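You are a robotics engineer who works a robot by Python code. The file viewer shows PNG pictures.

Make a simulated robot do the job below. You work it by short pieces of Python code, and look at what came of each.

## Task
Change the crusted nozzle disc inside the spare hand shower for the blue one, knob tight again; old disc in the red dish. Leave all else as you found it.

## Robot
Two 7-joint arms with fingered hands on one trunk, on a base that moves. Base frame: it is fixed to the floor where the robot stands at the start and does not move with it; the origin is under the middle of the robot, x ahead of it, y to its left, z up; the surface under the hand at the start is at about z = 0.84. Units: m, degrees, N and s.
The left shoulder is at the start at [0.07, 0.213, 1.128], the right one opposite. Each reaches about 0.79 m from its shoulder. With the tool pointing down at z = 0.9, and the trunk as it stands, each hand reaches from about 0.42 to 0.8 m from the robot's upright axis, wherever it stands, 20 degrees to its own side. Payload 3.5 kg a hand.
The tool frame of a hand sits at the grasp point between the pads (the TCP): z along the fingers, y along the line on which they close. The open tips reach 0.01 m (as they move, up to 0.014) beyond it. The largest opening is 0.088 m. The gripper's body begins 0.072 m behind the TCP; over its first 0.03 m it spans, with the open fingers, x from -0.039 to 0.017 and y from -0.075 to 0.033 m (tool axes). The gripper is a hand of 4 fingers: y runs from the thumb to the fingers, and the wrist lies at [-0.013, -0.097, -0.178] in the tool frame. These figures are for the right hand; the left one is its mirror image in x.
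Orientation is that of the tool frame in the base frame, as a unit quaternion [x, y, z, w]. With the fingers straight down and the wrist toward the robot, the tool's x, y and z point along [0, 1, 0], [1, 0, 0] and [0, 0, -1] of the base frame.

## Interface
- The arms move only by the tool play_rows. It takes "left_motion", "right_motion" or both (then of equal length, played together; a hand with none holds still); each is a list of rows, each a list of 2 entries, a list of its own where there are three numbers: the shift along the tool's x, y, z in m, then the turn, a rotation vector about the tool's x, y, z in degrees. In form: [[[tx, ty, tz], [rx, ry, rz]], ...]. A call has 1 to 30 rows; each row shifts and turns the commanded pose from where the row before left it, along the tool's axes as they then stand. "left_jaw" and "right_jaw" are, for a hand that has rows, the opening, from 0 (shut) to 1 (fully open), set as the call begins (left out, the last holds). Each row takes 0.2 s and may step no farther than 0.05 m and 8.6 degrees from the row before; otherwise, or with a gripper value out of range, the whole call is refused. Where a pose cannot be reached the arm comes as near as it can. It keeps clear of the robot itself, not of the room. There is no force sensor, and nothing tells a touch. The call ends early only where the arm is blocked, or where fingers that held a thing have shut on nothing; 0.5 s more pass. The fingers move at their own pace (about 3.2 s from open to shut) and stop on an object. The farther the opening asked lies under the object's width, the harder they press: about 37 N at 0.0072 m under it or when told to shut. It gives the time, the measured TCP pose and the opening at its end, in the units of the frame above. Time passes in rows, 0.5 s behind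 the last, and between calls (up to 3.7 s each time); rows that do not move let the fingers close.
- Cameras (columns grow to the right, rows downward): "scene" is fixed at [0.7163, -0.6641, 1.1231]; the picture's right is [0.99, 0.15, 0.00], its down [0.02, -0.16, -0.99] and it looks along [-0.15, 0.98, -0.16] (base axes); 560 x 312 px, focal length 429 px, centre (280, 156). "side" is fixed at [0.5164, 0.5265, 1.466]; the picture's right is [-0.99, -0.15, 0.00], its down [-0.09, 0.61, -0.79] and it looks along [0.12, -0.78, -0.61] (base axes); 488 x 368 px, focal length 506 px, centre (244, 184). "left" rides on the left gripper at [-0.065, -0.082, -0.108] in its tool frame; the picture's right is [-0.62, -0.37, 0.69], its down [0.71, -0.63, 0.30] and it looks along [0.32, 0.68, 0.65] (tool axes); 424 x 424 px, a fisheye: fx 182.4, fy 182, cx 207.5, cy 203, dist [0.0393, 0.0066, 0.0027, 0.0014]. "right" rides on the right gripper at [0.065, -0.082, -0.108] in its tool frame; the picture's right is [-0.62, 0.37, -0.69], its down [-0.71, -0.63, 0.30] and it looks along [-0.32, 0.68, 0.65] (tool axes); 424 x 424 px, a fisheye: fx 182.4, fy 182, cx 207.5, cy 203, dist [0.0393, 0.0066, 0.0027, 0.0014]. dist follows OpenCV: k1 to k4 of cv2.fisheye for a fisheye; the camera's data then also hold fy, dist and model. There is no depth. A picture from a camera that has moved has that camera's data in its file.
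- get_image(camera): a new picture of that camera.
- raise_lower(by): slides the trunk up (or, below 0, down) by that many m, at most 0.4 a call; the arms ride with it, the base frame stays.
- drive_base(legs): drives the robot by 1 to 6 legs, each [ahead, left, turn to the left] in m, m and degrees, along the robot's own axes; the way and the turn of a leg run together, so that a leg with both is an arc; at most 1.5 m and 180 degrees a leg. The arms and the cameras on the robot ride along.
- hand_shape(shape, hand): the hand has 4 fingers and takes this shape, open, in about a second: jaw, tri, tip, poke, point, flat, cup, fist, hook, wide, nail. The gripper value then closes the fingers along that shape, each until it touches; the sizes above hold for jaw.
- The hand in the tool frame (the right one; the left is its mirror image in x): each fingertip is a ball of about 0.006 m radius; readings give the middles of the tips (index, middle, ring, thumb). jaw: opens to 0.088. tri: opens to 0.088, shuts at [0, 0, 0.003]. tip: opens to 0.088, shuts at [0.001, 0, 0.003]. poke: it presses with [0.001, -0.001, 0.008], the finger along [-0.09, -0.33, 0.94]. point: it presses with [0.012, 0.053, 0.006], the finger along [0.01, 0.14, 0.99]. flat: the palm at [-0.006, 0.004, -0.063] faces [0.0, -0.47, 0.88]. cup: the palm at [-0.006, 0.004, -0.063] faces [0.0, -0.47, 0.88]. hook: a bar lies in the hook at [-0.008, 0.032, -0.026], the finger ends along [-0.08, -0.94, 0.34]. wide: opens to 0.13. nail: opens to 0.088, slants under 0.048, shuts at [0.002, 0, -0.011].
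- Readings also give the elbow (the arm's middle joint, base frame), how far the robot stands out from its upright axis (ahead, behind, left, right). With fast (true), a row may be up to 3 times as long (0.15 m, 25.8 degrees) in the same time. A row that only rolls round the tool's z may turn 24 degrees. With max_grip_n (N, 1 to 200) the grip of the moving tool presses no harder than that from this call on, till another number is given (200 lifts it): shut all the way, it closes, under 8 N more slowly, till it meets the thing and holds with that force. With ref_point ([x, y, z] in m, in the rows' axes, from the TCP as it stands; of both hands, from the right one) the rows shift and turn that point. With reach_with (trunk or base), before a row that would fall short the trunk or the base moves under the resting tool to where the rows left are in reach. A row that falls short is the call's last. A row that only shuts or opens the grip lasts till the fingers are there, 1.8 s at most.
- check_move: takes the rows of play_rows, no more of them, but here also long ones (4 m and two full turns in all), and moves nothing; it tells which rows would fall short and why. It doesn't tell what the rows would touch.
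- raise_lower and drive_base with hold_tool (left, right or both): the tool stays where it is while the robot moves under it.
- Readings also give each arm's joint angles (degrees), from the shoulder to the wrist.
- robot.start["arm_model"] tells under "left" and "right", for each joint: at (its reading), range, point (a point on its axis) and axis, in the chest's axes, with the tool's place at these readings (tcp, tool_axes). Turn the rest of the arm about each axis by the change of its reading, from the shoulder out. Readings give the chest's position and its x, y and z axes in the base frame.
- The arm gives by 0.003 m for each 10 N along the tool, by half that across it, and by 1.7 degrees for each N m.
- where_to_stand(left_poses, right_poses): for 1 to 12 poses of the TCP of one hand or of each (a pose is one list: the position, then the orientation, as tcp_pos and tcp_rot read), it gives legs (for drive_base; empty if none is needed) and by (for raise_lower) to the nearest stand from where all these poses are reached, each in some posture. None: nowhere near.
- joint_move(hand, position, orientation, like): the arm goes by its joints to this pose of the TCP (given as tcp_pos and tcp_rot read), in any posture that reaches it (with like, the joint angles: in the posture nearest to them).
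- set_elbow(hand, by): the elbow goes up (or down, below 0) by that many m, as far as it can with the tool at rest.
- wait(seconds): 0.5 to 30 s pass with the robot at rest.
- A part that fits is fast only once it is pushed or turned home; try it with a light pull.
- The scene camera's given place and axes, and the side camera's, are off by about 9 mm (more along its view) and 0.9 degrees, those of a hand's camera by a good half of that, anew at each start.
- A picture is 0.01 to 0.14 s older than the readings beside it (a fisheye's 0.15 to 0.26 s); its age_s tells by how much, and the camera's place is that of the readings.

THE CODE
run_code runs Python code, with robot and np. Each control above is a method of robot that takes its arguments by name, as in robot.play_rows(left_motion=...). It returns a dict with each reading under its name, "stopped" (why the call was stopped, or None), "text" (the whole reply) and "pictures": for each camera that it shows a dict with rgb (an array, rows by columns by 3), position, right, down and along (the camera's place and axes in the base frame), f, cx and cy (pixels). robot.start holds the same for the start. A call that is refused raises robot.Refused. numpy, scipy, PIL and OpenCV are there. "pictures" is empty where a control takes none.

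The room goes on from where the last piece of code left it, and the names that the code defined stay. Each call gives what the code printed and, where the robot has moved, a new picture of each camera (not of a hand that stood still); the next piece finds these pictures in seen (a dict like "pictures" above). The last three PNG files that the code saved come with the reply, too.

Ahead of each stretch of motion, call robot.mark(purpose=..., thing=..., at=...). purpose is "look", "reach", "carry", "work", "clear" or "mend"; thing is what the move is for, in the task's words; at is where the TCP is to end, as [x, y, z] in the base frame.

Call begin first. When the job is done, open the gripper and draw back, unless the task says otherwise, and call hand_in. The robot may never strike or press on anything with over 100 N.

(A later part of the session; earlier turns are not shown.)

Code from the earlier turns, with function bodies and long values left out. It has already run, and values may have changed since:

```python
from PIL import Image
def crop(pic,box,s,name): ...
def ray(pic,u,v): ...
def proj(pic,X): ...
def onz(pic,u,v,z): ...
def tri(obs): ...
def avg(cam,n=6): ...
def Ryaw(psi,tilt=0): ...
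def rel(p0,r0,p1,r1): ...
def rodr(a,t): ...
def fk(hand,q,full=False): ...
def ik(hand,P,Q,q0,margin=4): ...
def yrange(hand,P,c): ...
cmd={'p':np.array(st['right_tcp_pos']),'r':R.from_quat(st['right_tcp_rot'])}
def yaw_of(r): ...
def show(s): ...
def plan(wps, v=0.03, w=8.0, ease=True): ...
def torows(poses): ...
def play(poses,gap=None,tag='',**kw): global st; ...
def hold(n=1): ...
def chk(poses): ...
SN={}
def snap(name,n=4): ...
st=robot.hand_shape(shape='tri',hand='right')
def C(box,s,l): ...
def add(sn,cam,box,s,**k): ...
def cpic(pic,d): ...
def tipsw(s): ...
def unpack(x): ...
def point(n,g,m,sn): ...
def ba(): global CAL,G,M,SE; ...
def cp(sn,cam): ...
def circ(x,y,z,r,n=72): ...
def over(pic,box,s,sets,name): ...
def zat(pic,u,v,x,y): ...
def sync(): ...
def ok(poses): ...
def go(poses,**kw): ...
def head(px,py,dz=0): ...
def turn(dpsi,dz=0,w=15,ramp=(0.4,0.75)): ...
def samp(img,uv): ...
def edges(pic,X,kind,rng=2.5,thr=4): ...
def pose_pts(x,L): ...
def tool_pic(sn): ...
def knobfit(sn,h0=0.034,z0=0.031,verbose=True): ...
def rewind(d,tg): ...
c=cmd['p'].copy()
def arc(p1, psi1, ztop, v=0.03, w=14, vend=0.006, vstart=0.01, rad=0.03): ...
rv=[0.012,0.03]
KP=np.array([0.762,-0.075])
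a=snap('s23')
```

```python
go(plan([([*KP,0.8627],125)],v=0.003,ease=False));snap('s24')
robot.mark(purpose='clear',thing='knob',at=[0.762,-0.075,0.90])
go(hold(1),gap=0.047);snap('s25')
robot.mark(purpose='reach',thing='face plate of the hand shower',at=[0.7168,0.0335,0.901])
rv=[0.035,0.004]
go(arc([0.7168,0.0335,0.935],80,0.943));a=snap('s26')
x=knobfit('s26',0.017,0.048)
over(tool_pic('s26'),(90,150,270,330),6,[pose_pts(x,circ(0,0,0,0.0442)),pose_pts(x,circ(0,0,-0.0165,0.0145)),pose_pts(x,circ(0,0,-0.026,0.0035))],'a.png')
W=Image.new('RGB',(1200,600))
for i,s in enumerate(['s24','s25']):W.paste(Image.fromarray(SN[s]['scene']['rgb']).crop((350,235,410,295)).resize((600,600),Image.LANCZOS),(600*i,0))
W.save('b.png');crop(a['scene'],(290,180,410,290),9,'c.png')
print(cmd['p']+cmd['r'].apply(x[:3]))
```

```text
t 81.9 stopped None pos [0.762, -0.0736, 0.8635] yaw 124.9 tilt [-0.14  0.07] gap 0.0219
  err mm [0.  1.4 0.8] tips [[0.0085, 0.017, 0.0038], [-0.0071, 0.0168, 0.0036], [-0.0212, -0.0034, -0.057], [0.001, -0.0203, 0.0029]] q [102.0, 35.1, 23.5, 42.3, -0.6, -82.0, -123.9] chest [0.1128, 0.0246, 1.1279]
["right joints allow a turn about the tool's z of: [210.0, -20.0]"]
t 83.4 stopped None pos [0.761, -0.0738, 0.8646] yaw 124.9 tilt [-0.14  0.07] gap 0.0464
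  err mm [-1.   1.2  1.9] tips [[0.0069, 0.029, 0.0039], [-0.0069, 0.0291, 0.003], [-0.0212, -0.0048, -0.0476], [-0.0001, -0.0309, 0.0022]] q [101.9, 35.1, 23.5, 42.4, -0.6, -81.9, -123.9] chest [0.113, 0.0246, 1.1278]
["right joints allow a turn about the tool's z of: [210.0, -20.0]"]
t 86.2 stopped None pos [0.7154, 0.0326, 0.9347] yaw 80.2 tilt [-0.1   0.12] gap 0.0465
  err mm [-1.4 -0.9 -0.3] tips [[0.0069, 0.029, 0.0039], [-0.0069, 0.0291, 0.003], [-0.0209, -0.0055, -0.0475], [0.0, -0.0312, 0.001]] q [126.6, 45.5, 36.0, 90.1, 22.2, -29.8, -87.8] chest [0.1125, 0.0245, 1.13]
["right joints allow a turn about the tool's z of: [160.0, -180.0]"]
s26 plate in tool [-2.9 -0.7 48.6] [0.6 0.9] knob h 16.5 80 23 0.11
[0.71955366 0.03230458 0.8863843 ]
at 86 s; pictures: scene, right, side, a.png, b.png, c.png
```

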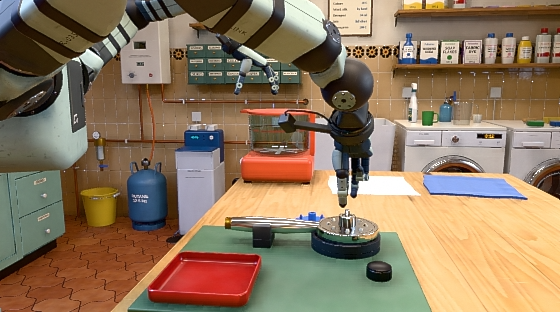

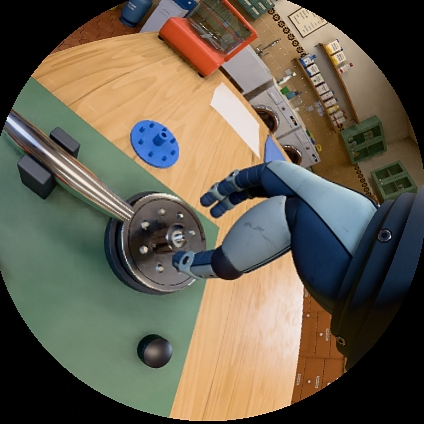

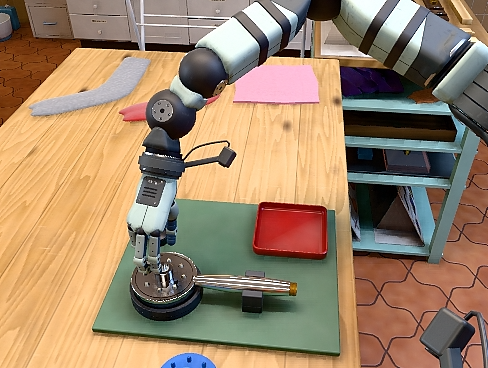

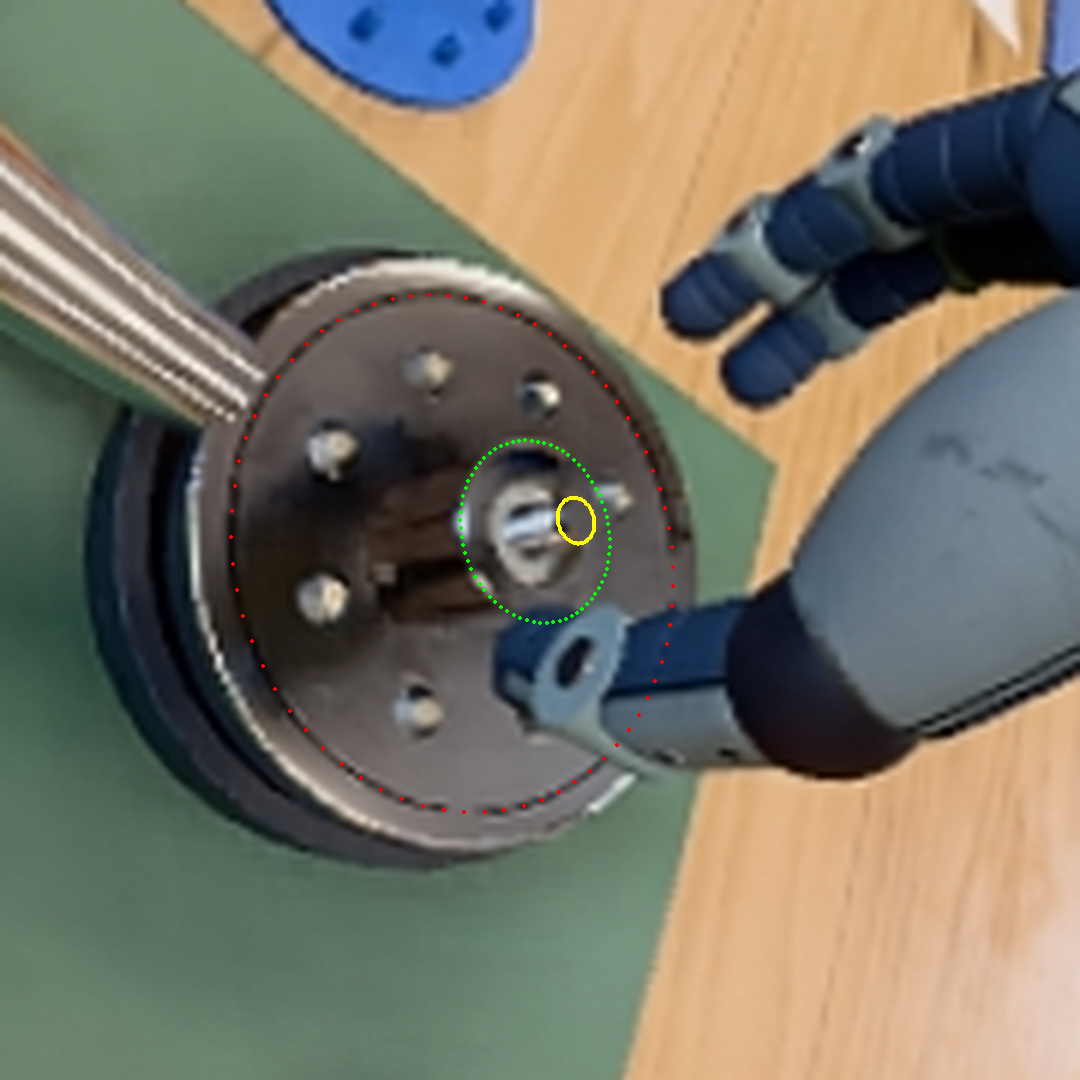

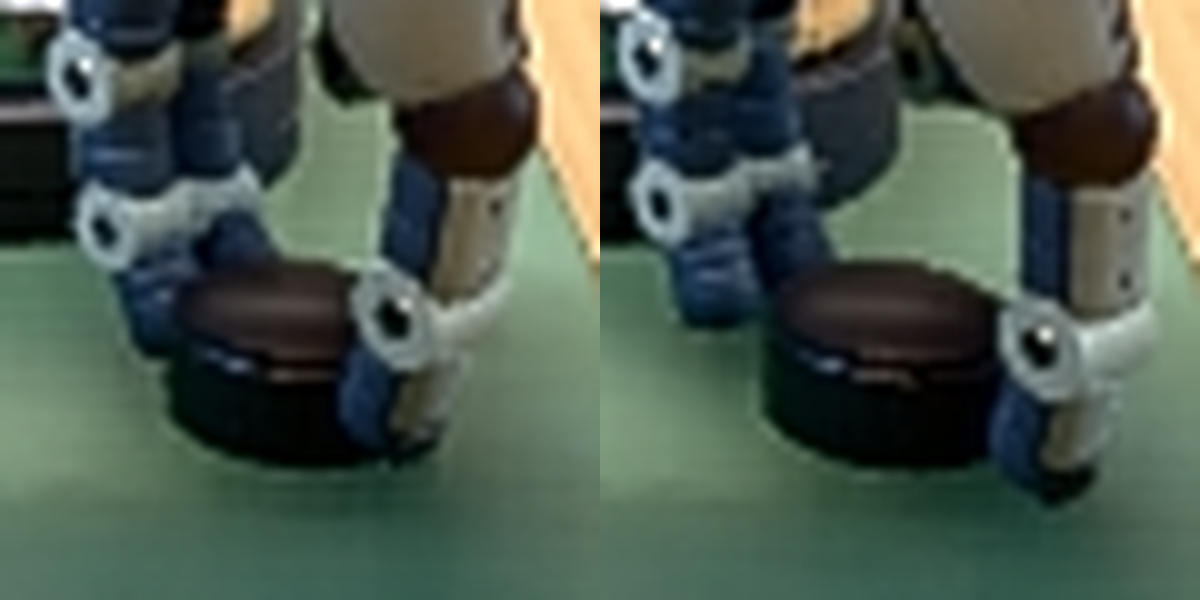

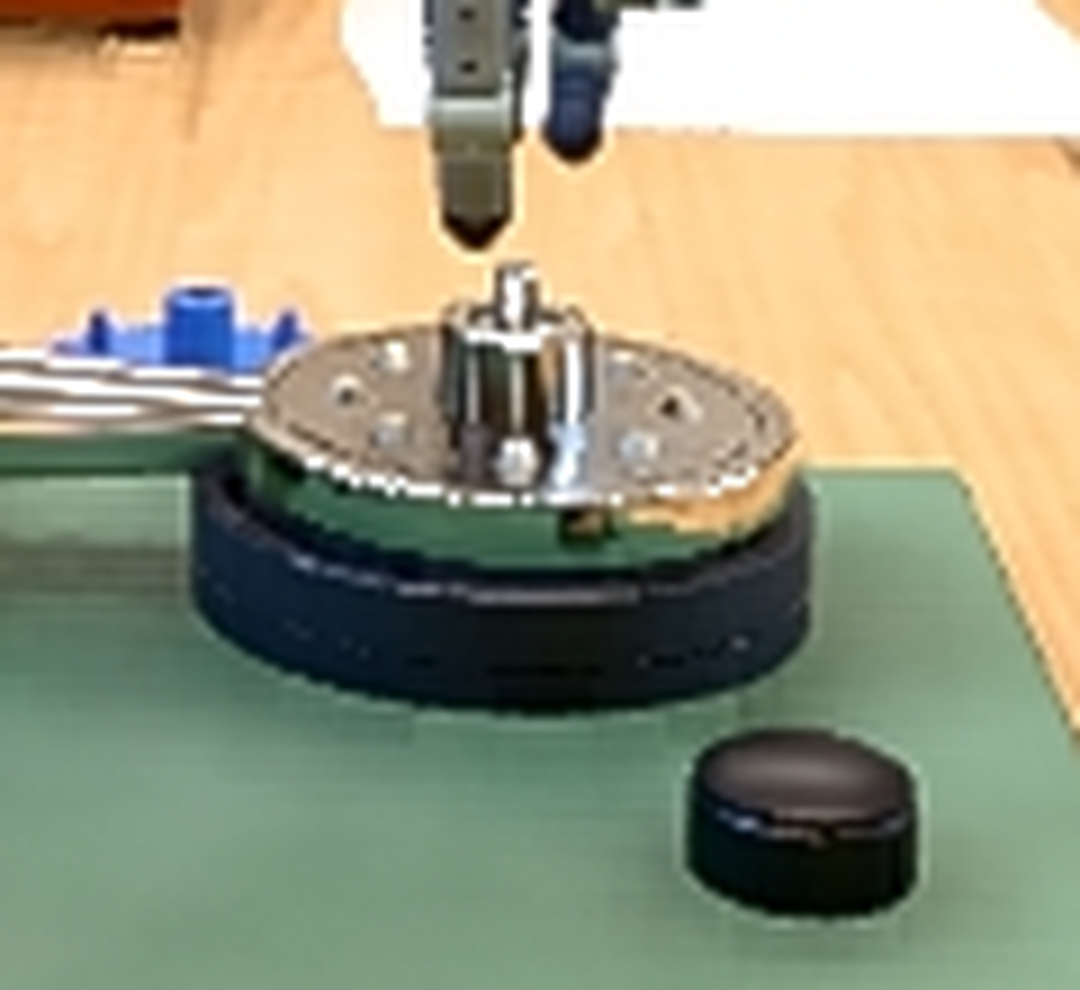

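```python
go(plan([([0.7188,0.0326,0.918],80),([0.7188,0.0326,0.9005],80)],v=0.01),gap=0.041);snap('s27');knobfit('s27',0.017,0.014)
go(hold(1),gap=0,max_grip_n=12);a=snap('s28');x=knobfit('s28',0.017,0.014)
over(tool_pic('s28'),(110,150,290,330),6,[pose_pts(x,circ(0,0,0,0.0442)),pose_pts(x,circ(0,0,-0.0165,0.0145)),pose_pts(x,circ(0,0,-0.026,0.0035))],'a.png');crop(a['scene'],(290,180,410,290),9,'c.png')
```

```text
t 87.7 stopped None pos [0.7168, 0.0334, 0.901] yaw 79.9 tilt [-0.1   0.12] gap 0.0407
  err mm [-2.   0.8  0.5] tips [[0.0073, 0.026, 0.0037], [-0.0068, 0.026, 0.0025], [-0.0209, -0.0055, -0.0475], [0.0002, -0.0267, 0.0016]] q [121.9, 45.4, 35.4, 89.2, 18.8, -27.2, -88.6] chest [0.1125, 0.0245, 1.13]
["right joints allow a turn about the tool's z of: [160.0, -180.0]"]
s27 plate in tool [-1.2 -0.1 13.8] [0.7 0.7] knob h 13.0 67 17 0.19
t 89.4 stopped None pos [0.7169, 0.0335, 0.9012] yaw 79.9 tilt [-0.1   0.12] gap 0.0199
  err mm [-1.9  0.9  0.7] tips [[0.0076, 0.0138, 0.0025], [-0.0068, 0.015, 0.0037], [-0.0204, -0.006, -0.0505], [0.0004, -0.0181, 0.0017]] q [121.9, 45.4, 35.4, 89.2, 18.8, -27.2, -88.6] chest [0.1125, 0.0245, 1.13]
["right joints allow a turn about the tool's z of: [160.0, -180.0]"]
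s28 plate in tool [-0.9 -0.4 14.2] [0.6 0.9] knob h 17.4 65 11 0.1
at 89 s; pictures: scene, right, side, a.png, c.png
```

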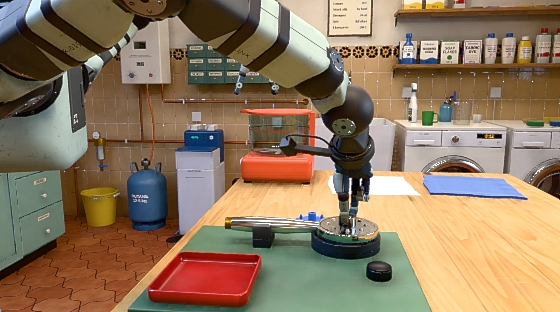

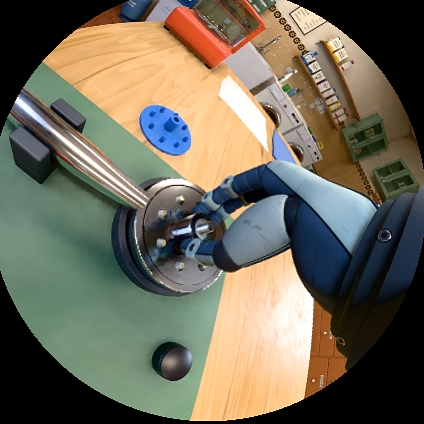

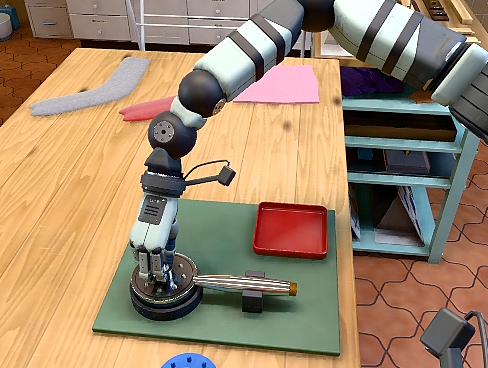

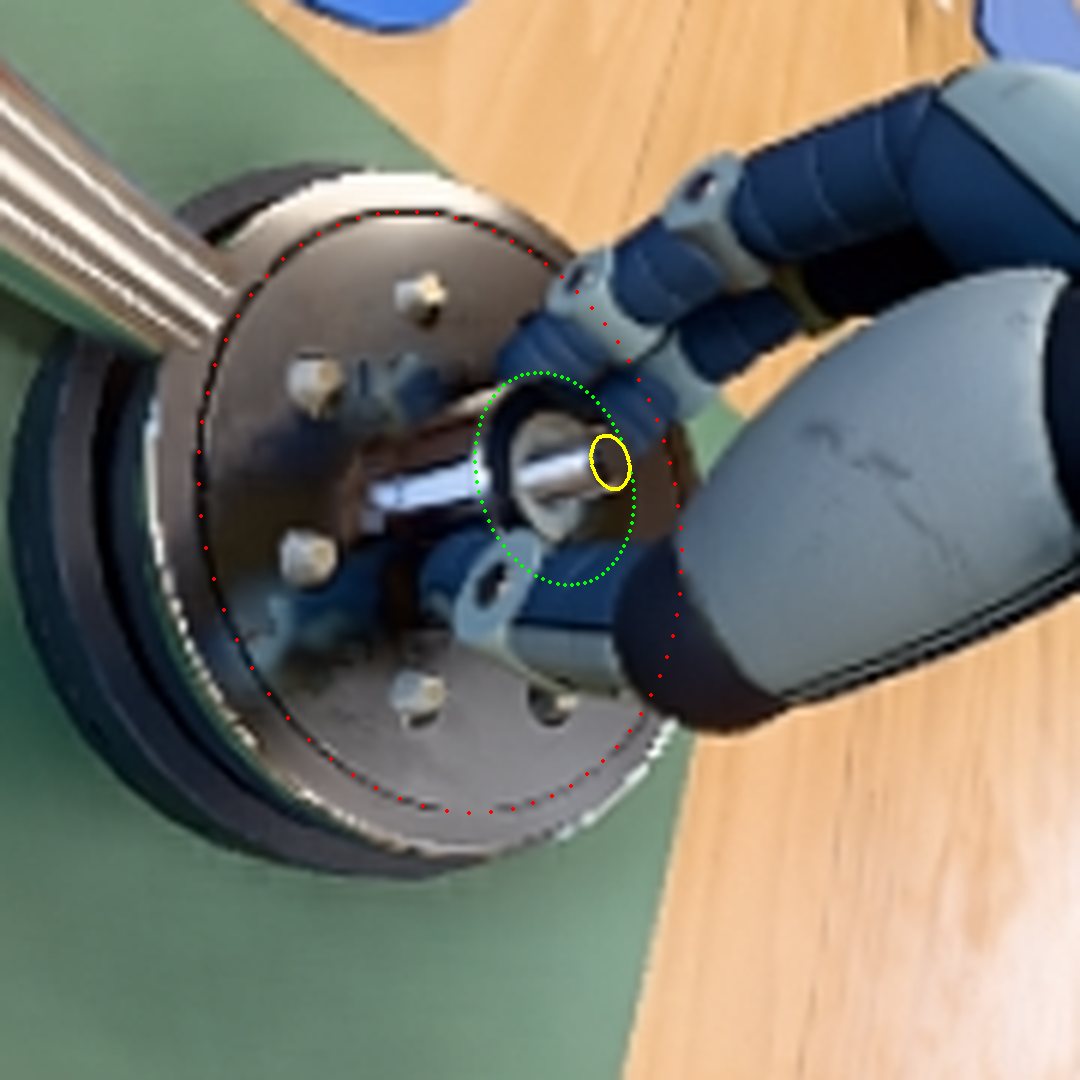

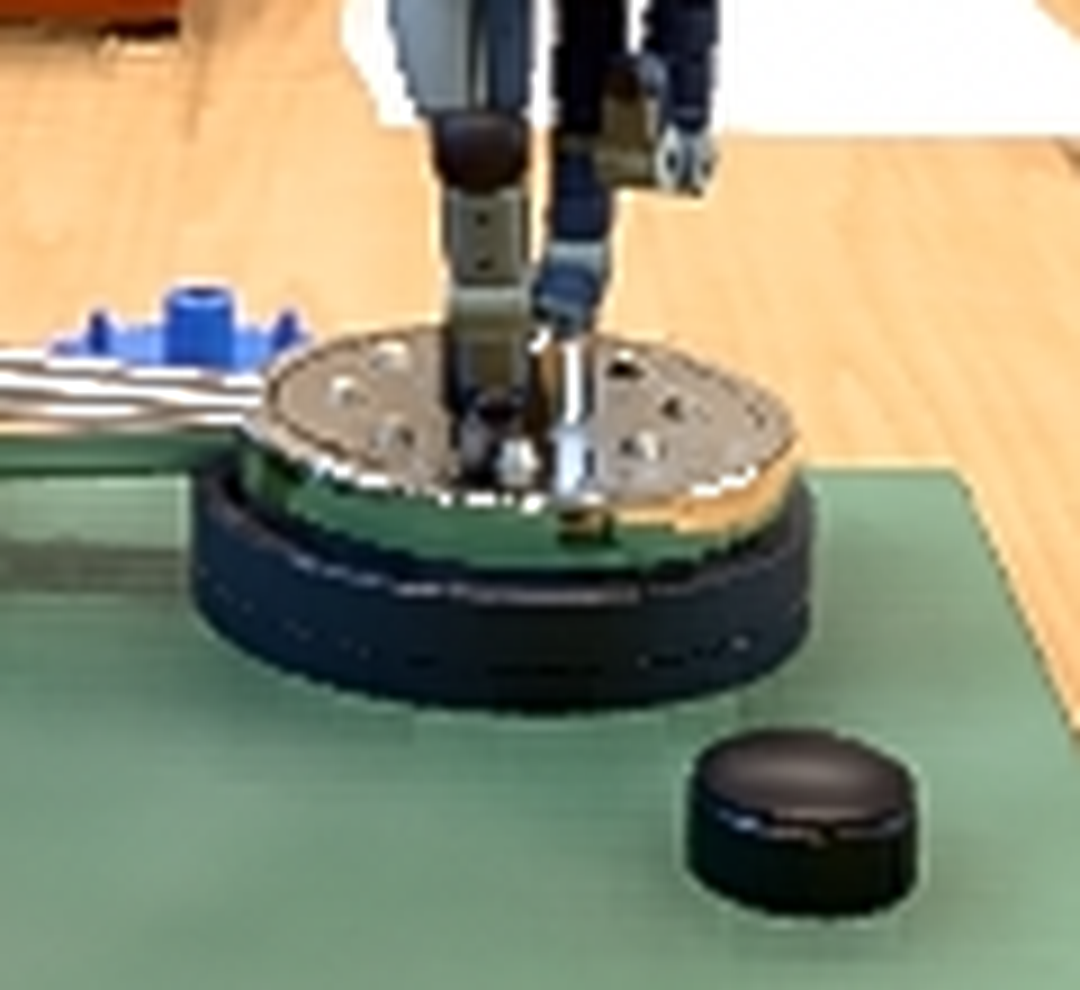

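```python
PP=np.array([0.672,-0.098])
robot.mark(purpose='carry',thing='face plate',at=[0.672,-0.098,0.867])
c=cmd['p'].copy()
go(plan([(c+[0,0,0.014],80)],v=0.004));a=snap('s29')
crop(a['right'],(110,150,290,330),6,'a.png');crop(a['scene'],(290,180,410,290),9,'c.png');crop(a['side'],(110,220,230,340),9,'b.png')
```

```text
t 90.7 stopped None pos [0.7158, 0.0331, 0.916] yaw 79.9 tilt [-0.1   0.12] gap 0.0195
  err mm [-3.   0.5  1.5] tips [[0.0076, 0.0138, 0.0025], [-0.0081, 0.0142, 0.003], [-0.0203, -0.005, -0.0548], [0.0004, -0.0181, 0.0017]] q [124.0, 45.3, 35.3, 89.6, 19.9, -28.3, -88.0] chest [0.1126, 0.0246, 1.13]
["right joints allow a turn about the tool's z of: [160.0, -180.0]"]
at 91 s; pictures: scene, right, side, a.png, c.png, b.png
```

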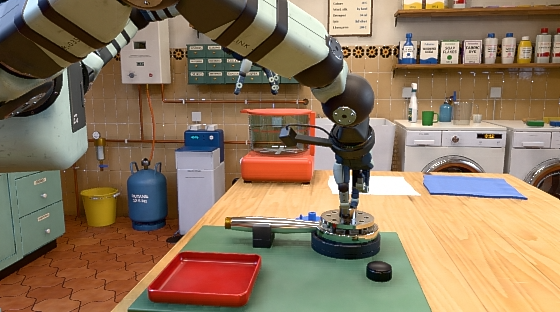

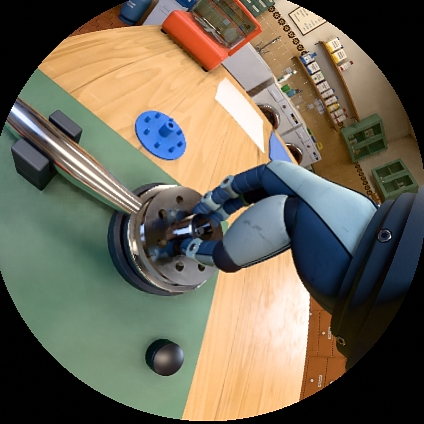

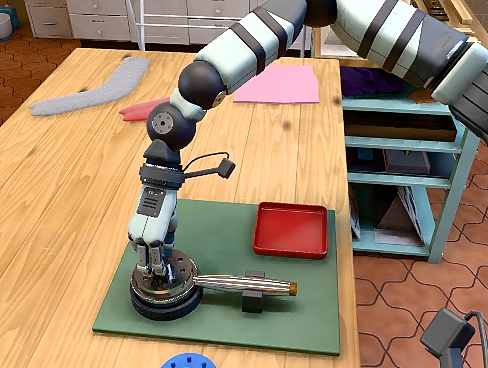

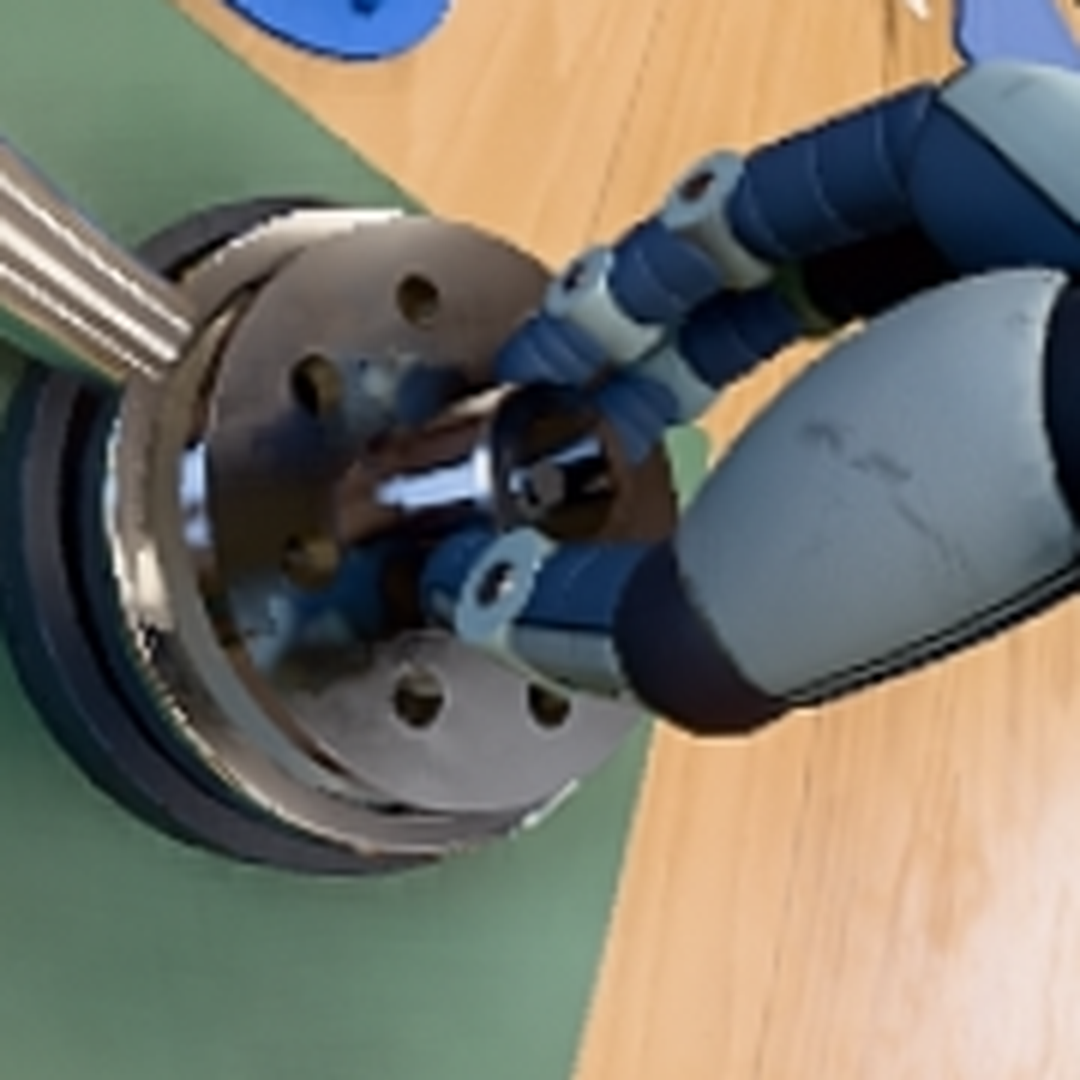

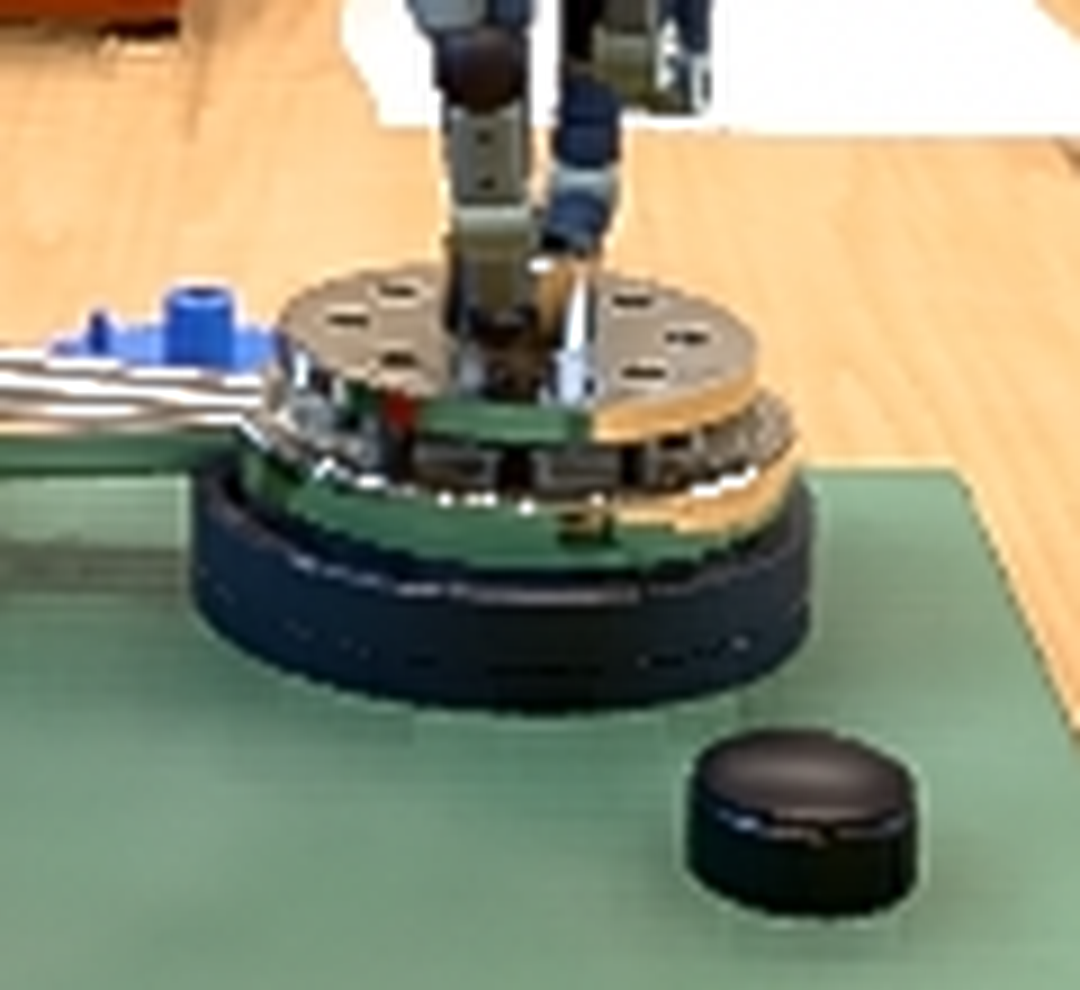

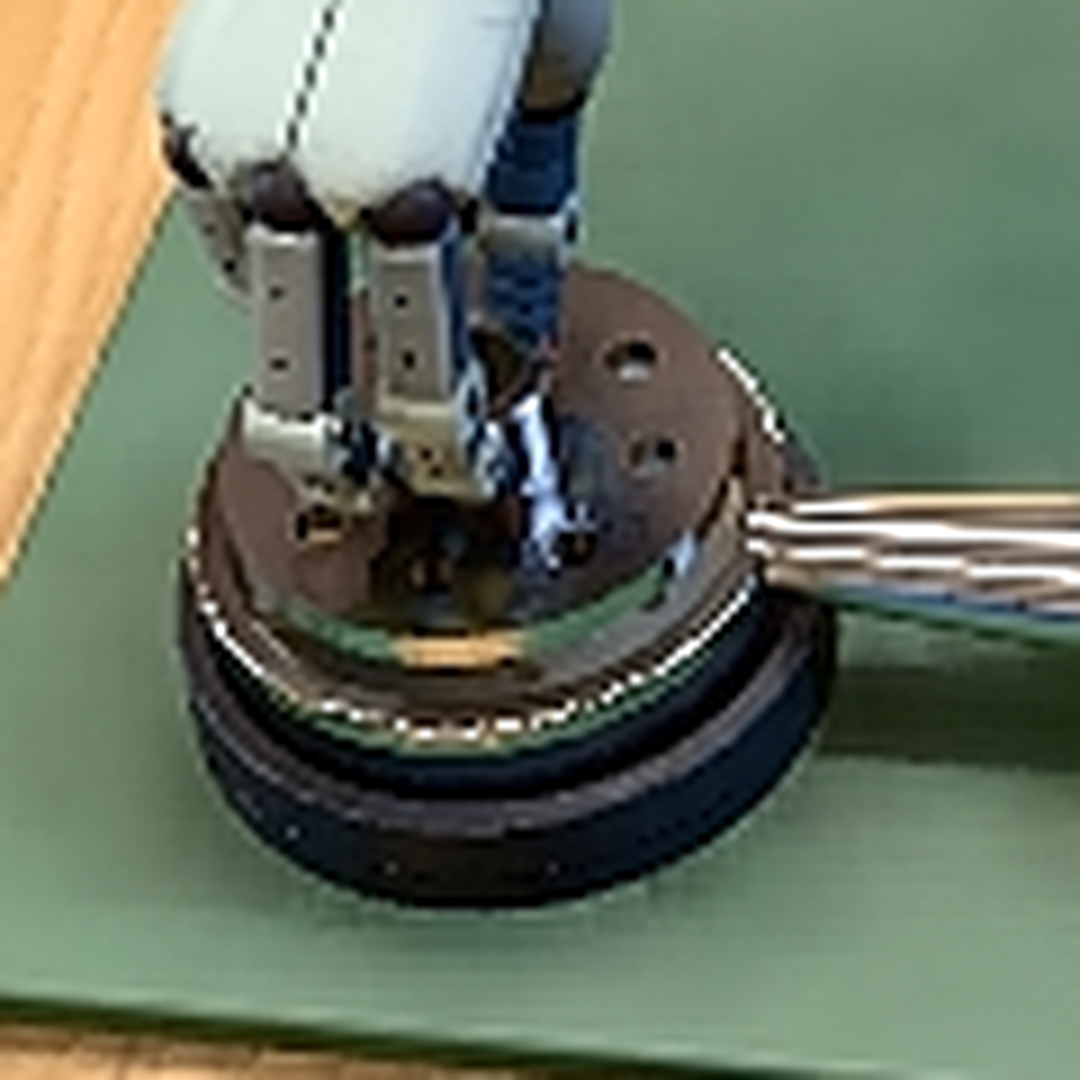

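```python
rv=[0.012,0.03]
go(arc([*PP,0.8692],80,0.953,vstart=0.004,vend=0.002));a=snap('s30')
crop(a['right'],(110,150,290,330),6,'a.png');crop(a['scene'],(270,190,410,312),8,'c.png');crop(a['side'],(110,200,250,340),8,'b.png')
```

```text
t 94.0 stopped None pos [0.6725, -0.0987, 0.8717] yaw 79.9 tilt [-0.09  0.24] gap 0.0195
  err mm [ 0.5 -0.7  2.5] tips [[0.0076, 0.0138, 0.0025], [-0.0081, 0.0142, 0.003], [-0.0203, -0.005, -0.0548], [0.0004, -0.0181, 0.0017]] q [138.0, 66.8, 18.9, 101.2, 25.5, -26.9, -106.6] chest [0.1109, 0.0237, 1.1294]
["right joints allow a turn about the tool's z of: [300.0, -150.0]"]
at 94 s; pictures: scene, right, side, a.png, c.png, b.png
```

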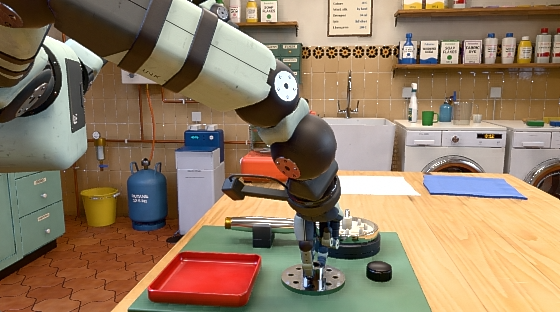

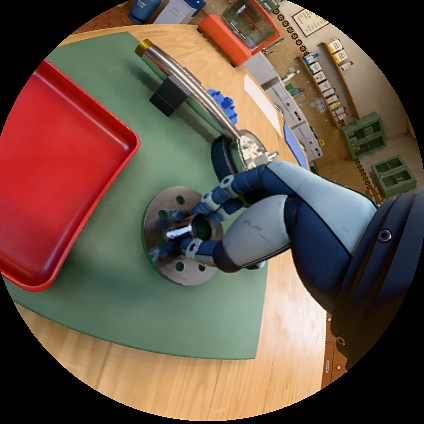

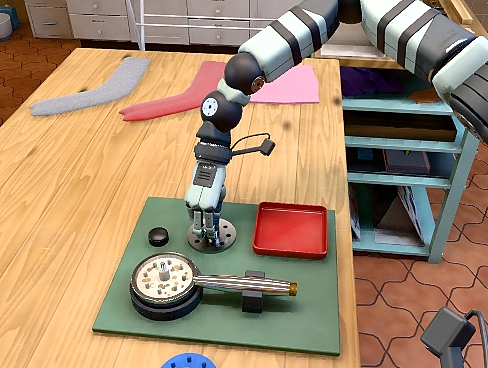

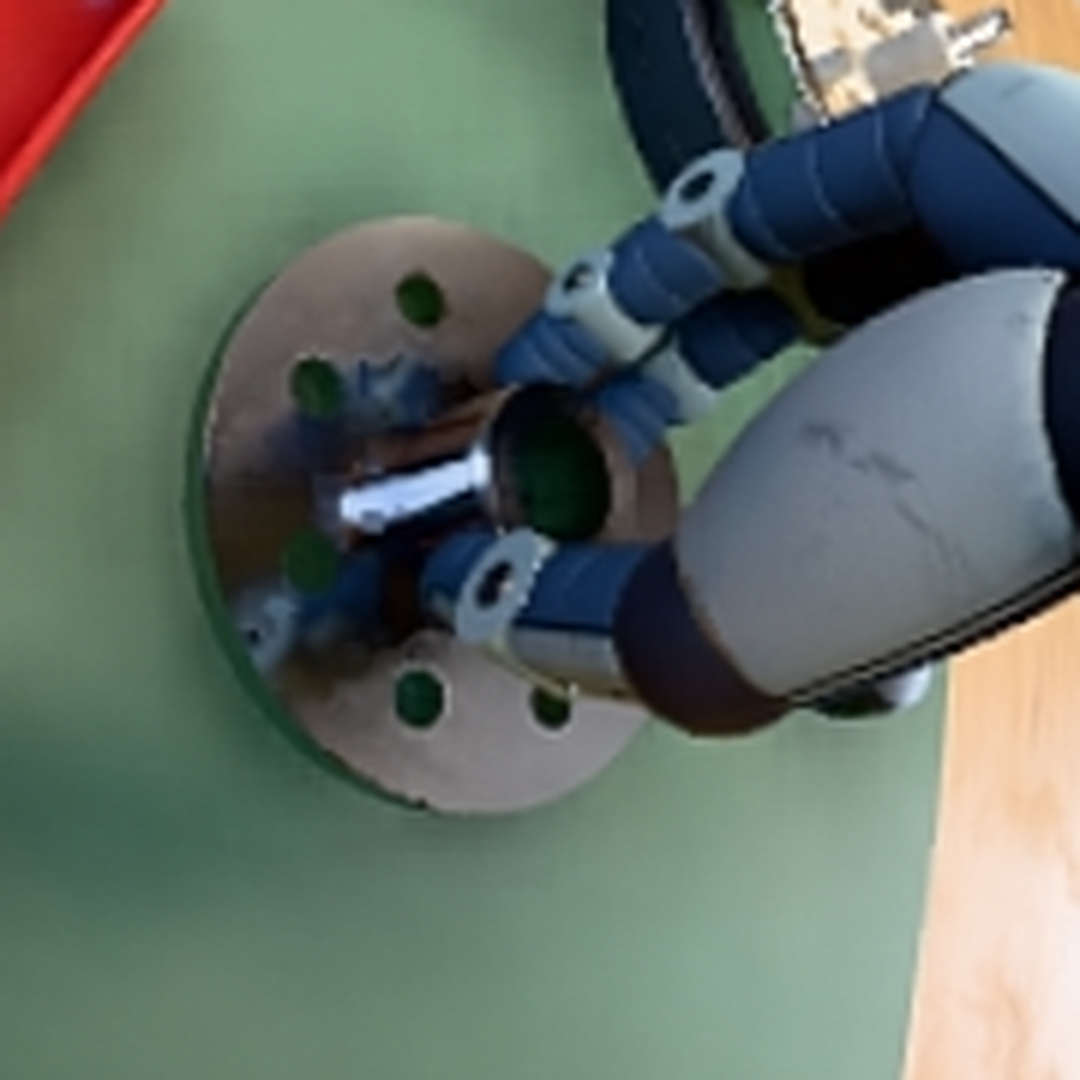

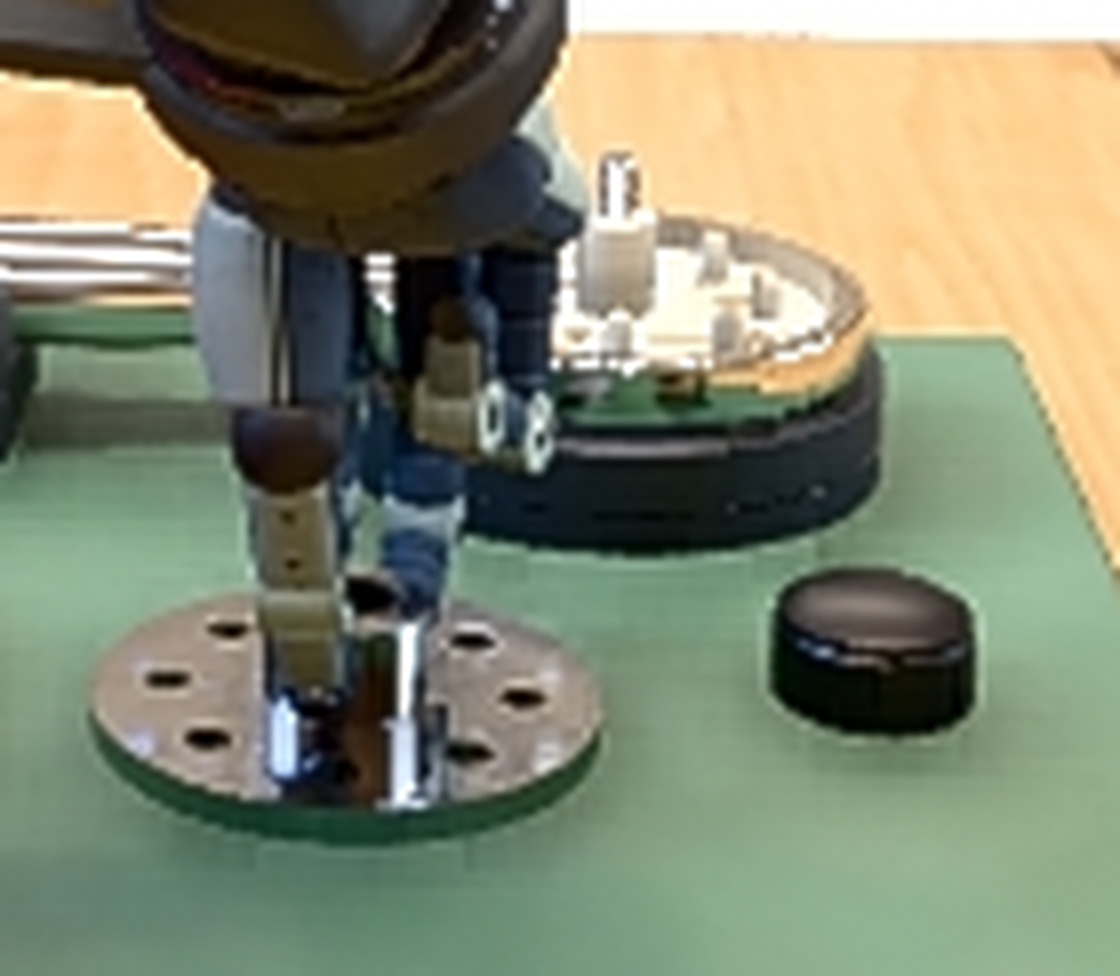

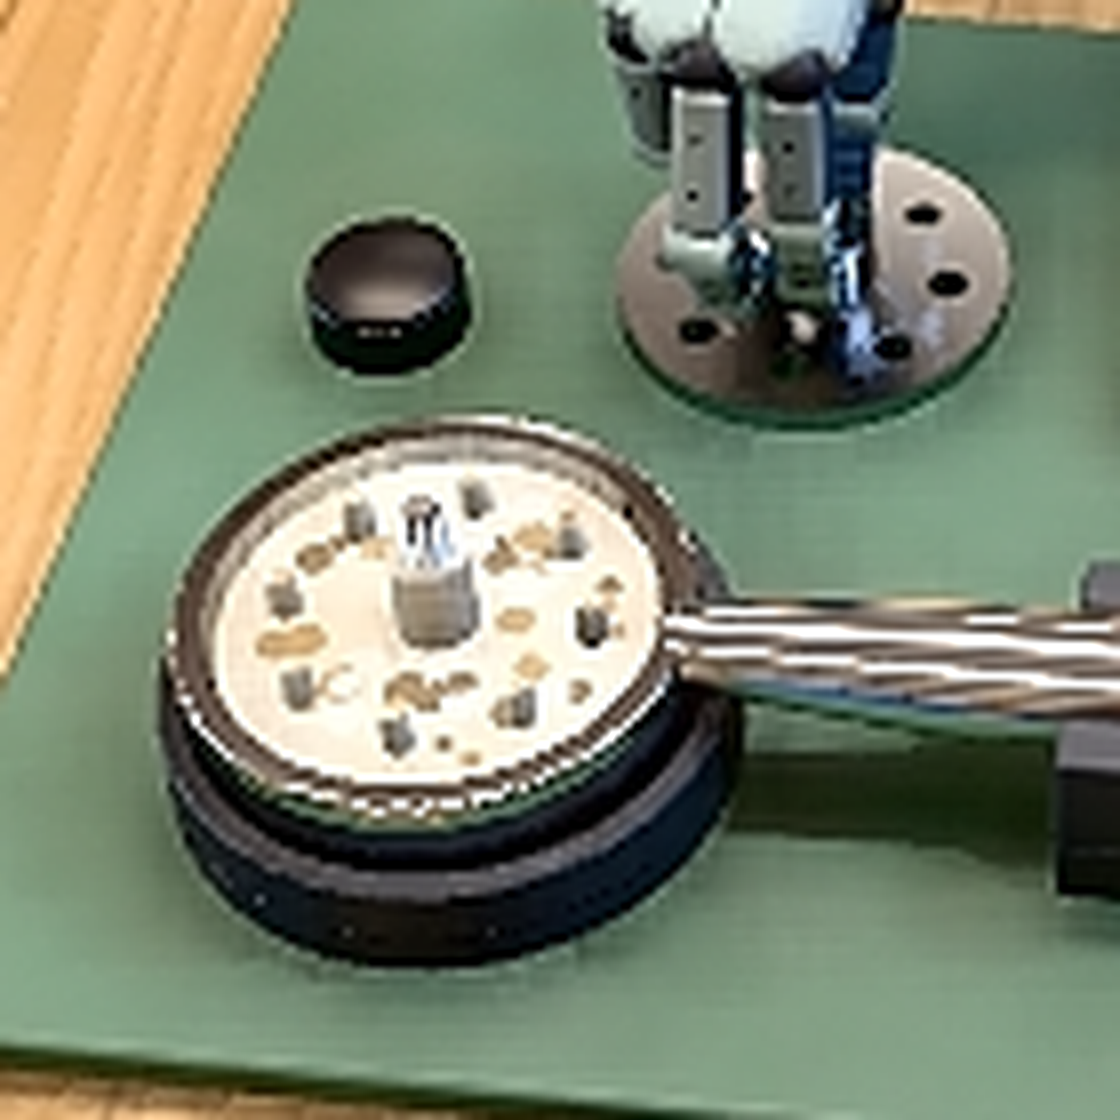

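```python
robot.mark(purpose='clear',thing='face plate',at=[0.672,-0.098,0.91])
go(hold(1),gap=0.040);snap('s31')
robot.mark(purpose='reach',thing='crusted nozzle disc',at=[0.7188,0.0326,0.896])
rv=[0.035,0.003]
go(arc([0.7190,0.0326,0.930],80,0.938));a=snap('s32')
crop(a['right'],(90,150,270,330),6,'a.png');crop(a['scene'],(270,190,410,312),8,'c.png')
W=Image.new('RGB',(1280,640))
for i,s in enumerate(['s30','s31']):W.paste(Image.fromarray(SN[s]['scene']['rgb']).crop((275,230,355,310)).resize((640,640),Image.LANCZOS),(640*i,0))
W.save('b.png')
```

```text
t 95.6 stopped None pos [0.67, -0.0973, 0.8701] yaw 79.9 tilt [-0.22  0.13] gap 0.0401
  err mm [-2.   0.7  0.9] tips [[0.0076, 0.0262, 0.0029], [-0.0082, 0.0255, 0.0038], [-0.0204, -0.0061, -0.0472], [0.0, -0.0273, 0.002]] q [138.1, 66.9, 18.8, 101.4, 25.6, -26.8, -106.6] chest [0.1112, 0.0238, 1.1294]
["right joints allow a turn about the tool's z of: [300.0, -150.0]"]
t 98.3 stopped None pos [0.7199, 0.0338, 0.9313] yaw 79.9 tilt [-0.1   0.12] gap 0.0397
  err mm [0.9 1.2 1.3] tips [[0.0076, 0.0262, 0.0029], [-0.0082, 0.0255, 0.0038], [-0.0204, -0.0061, -0.0472], [0.0, -0.0273, 0.002]] q [126.1, 44.8, 35.1, 89.2, 20.9, -29.9, -87.1] chest [0.113, 0.0256, 1.1281]
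["right joints allow a turn about the tool's z of: [160.0, -180.0]"]
at 98 s; pictures: scene, right, side, a.png, c.png, b.png
```

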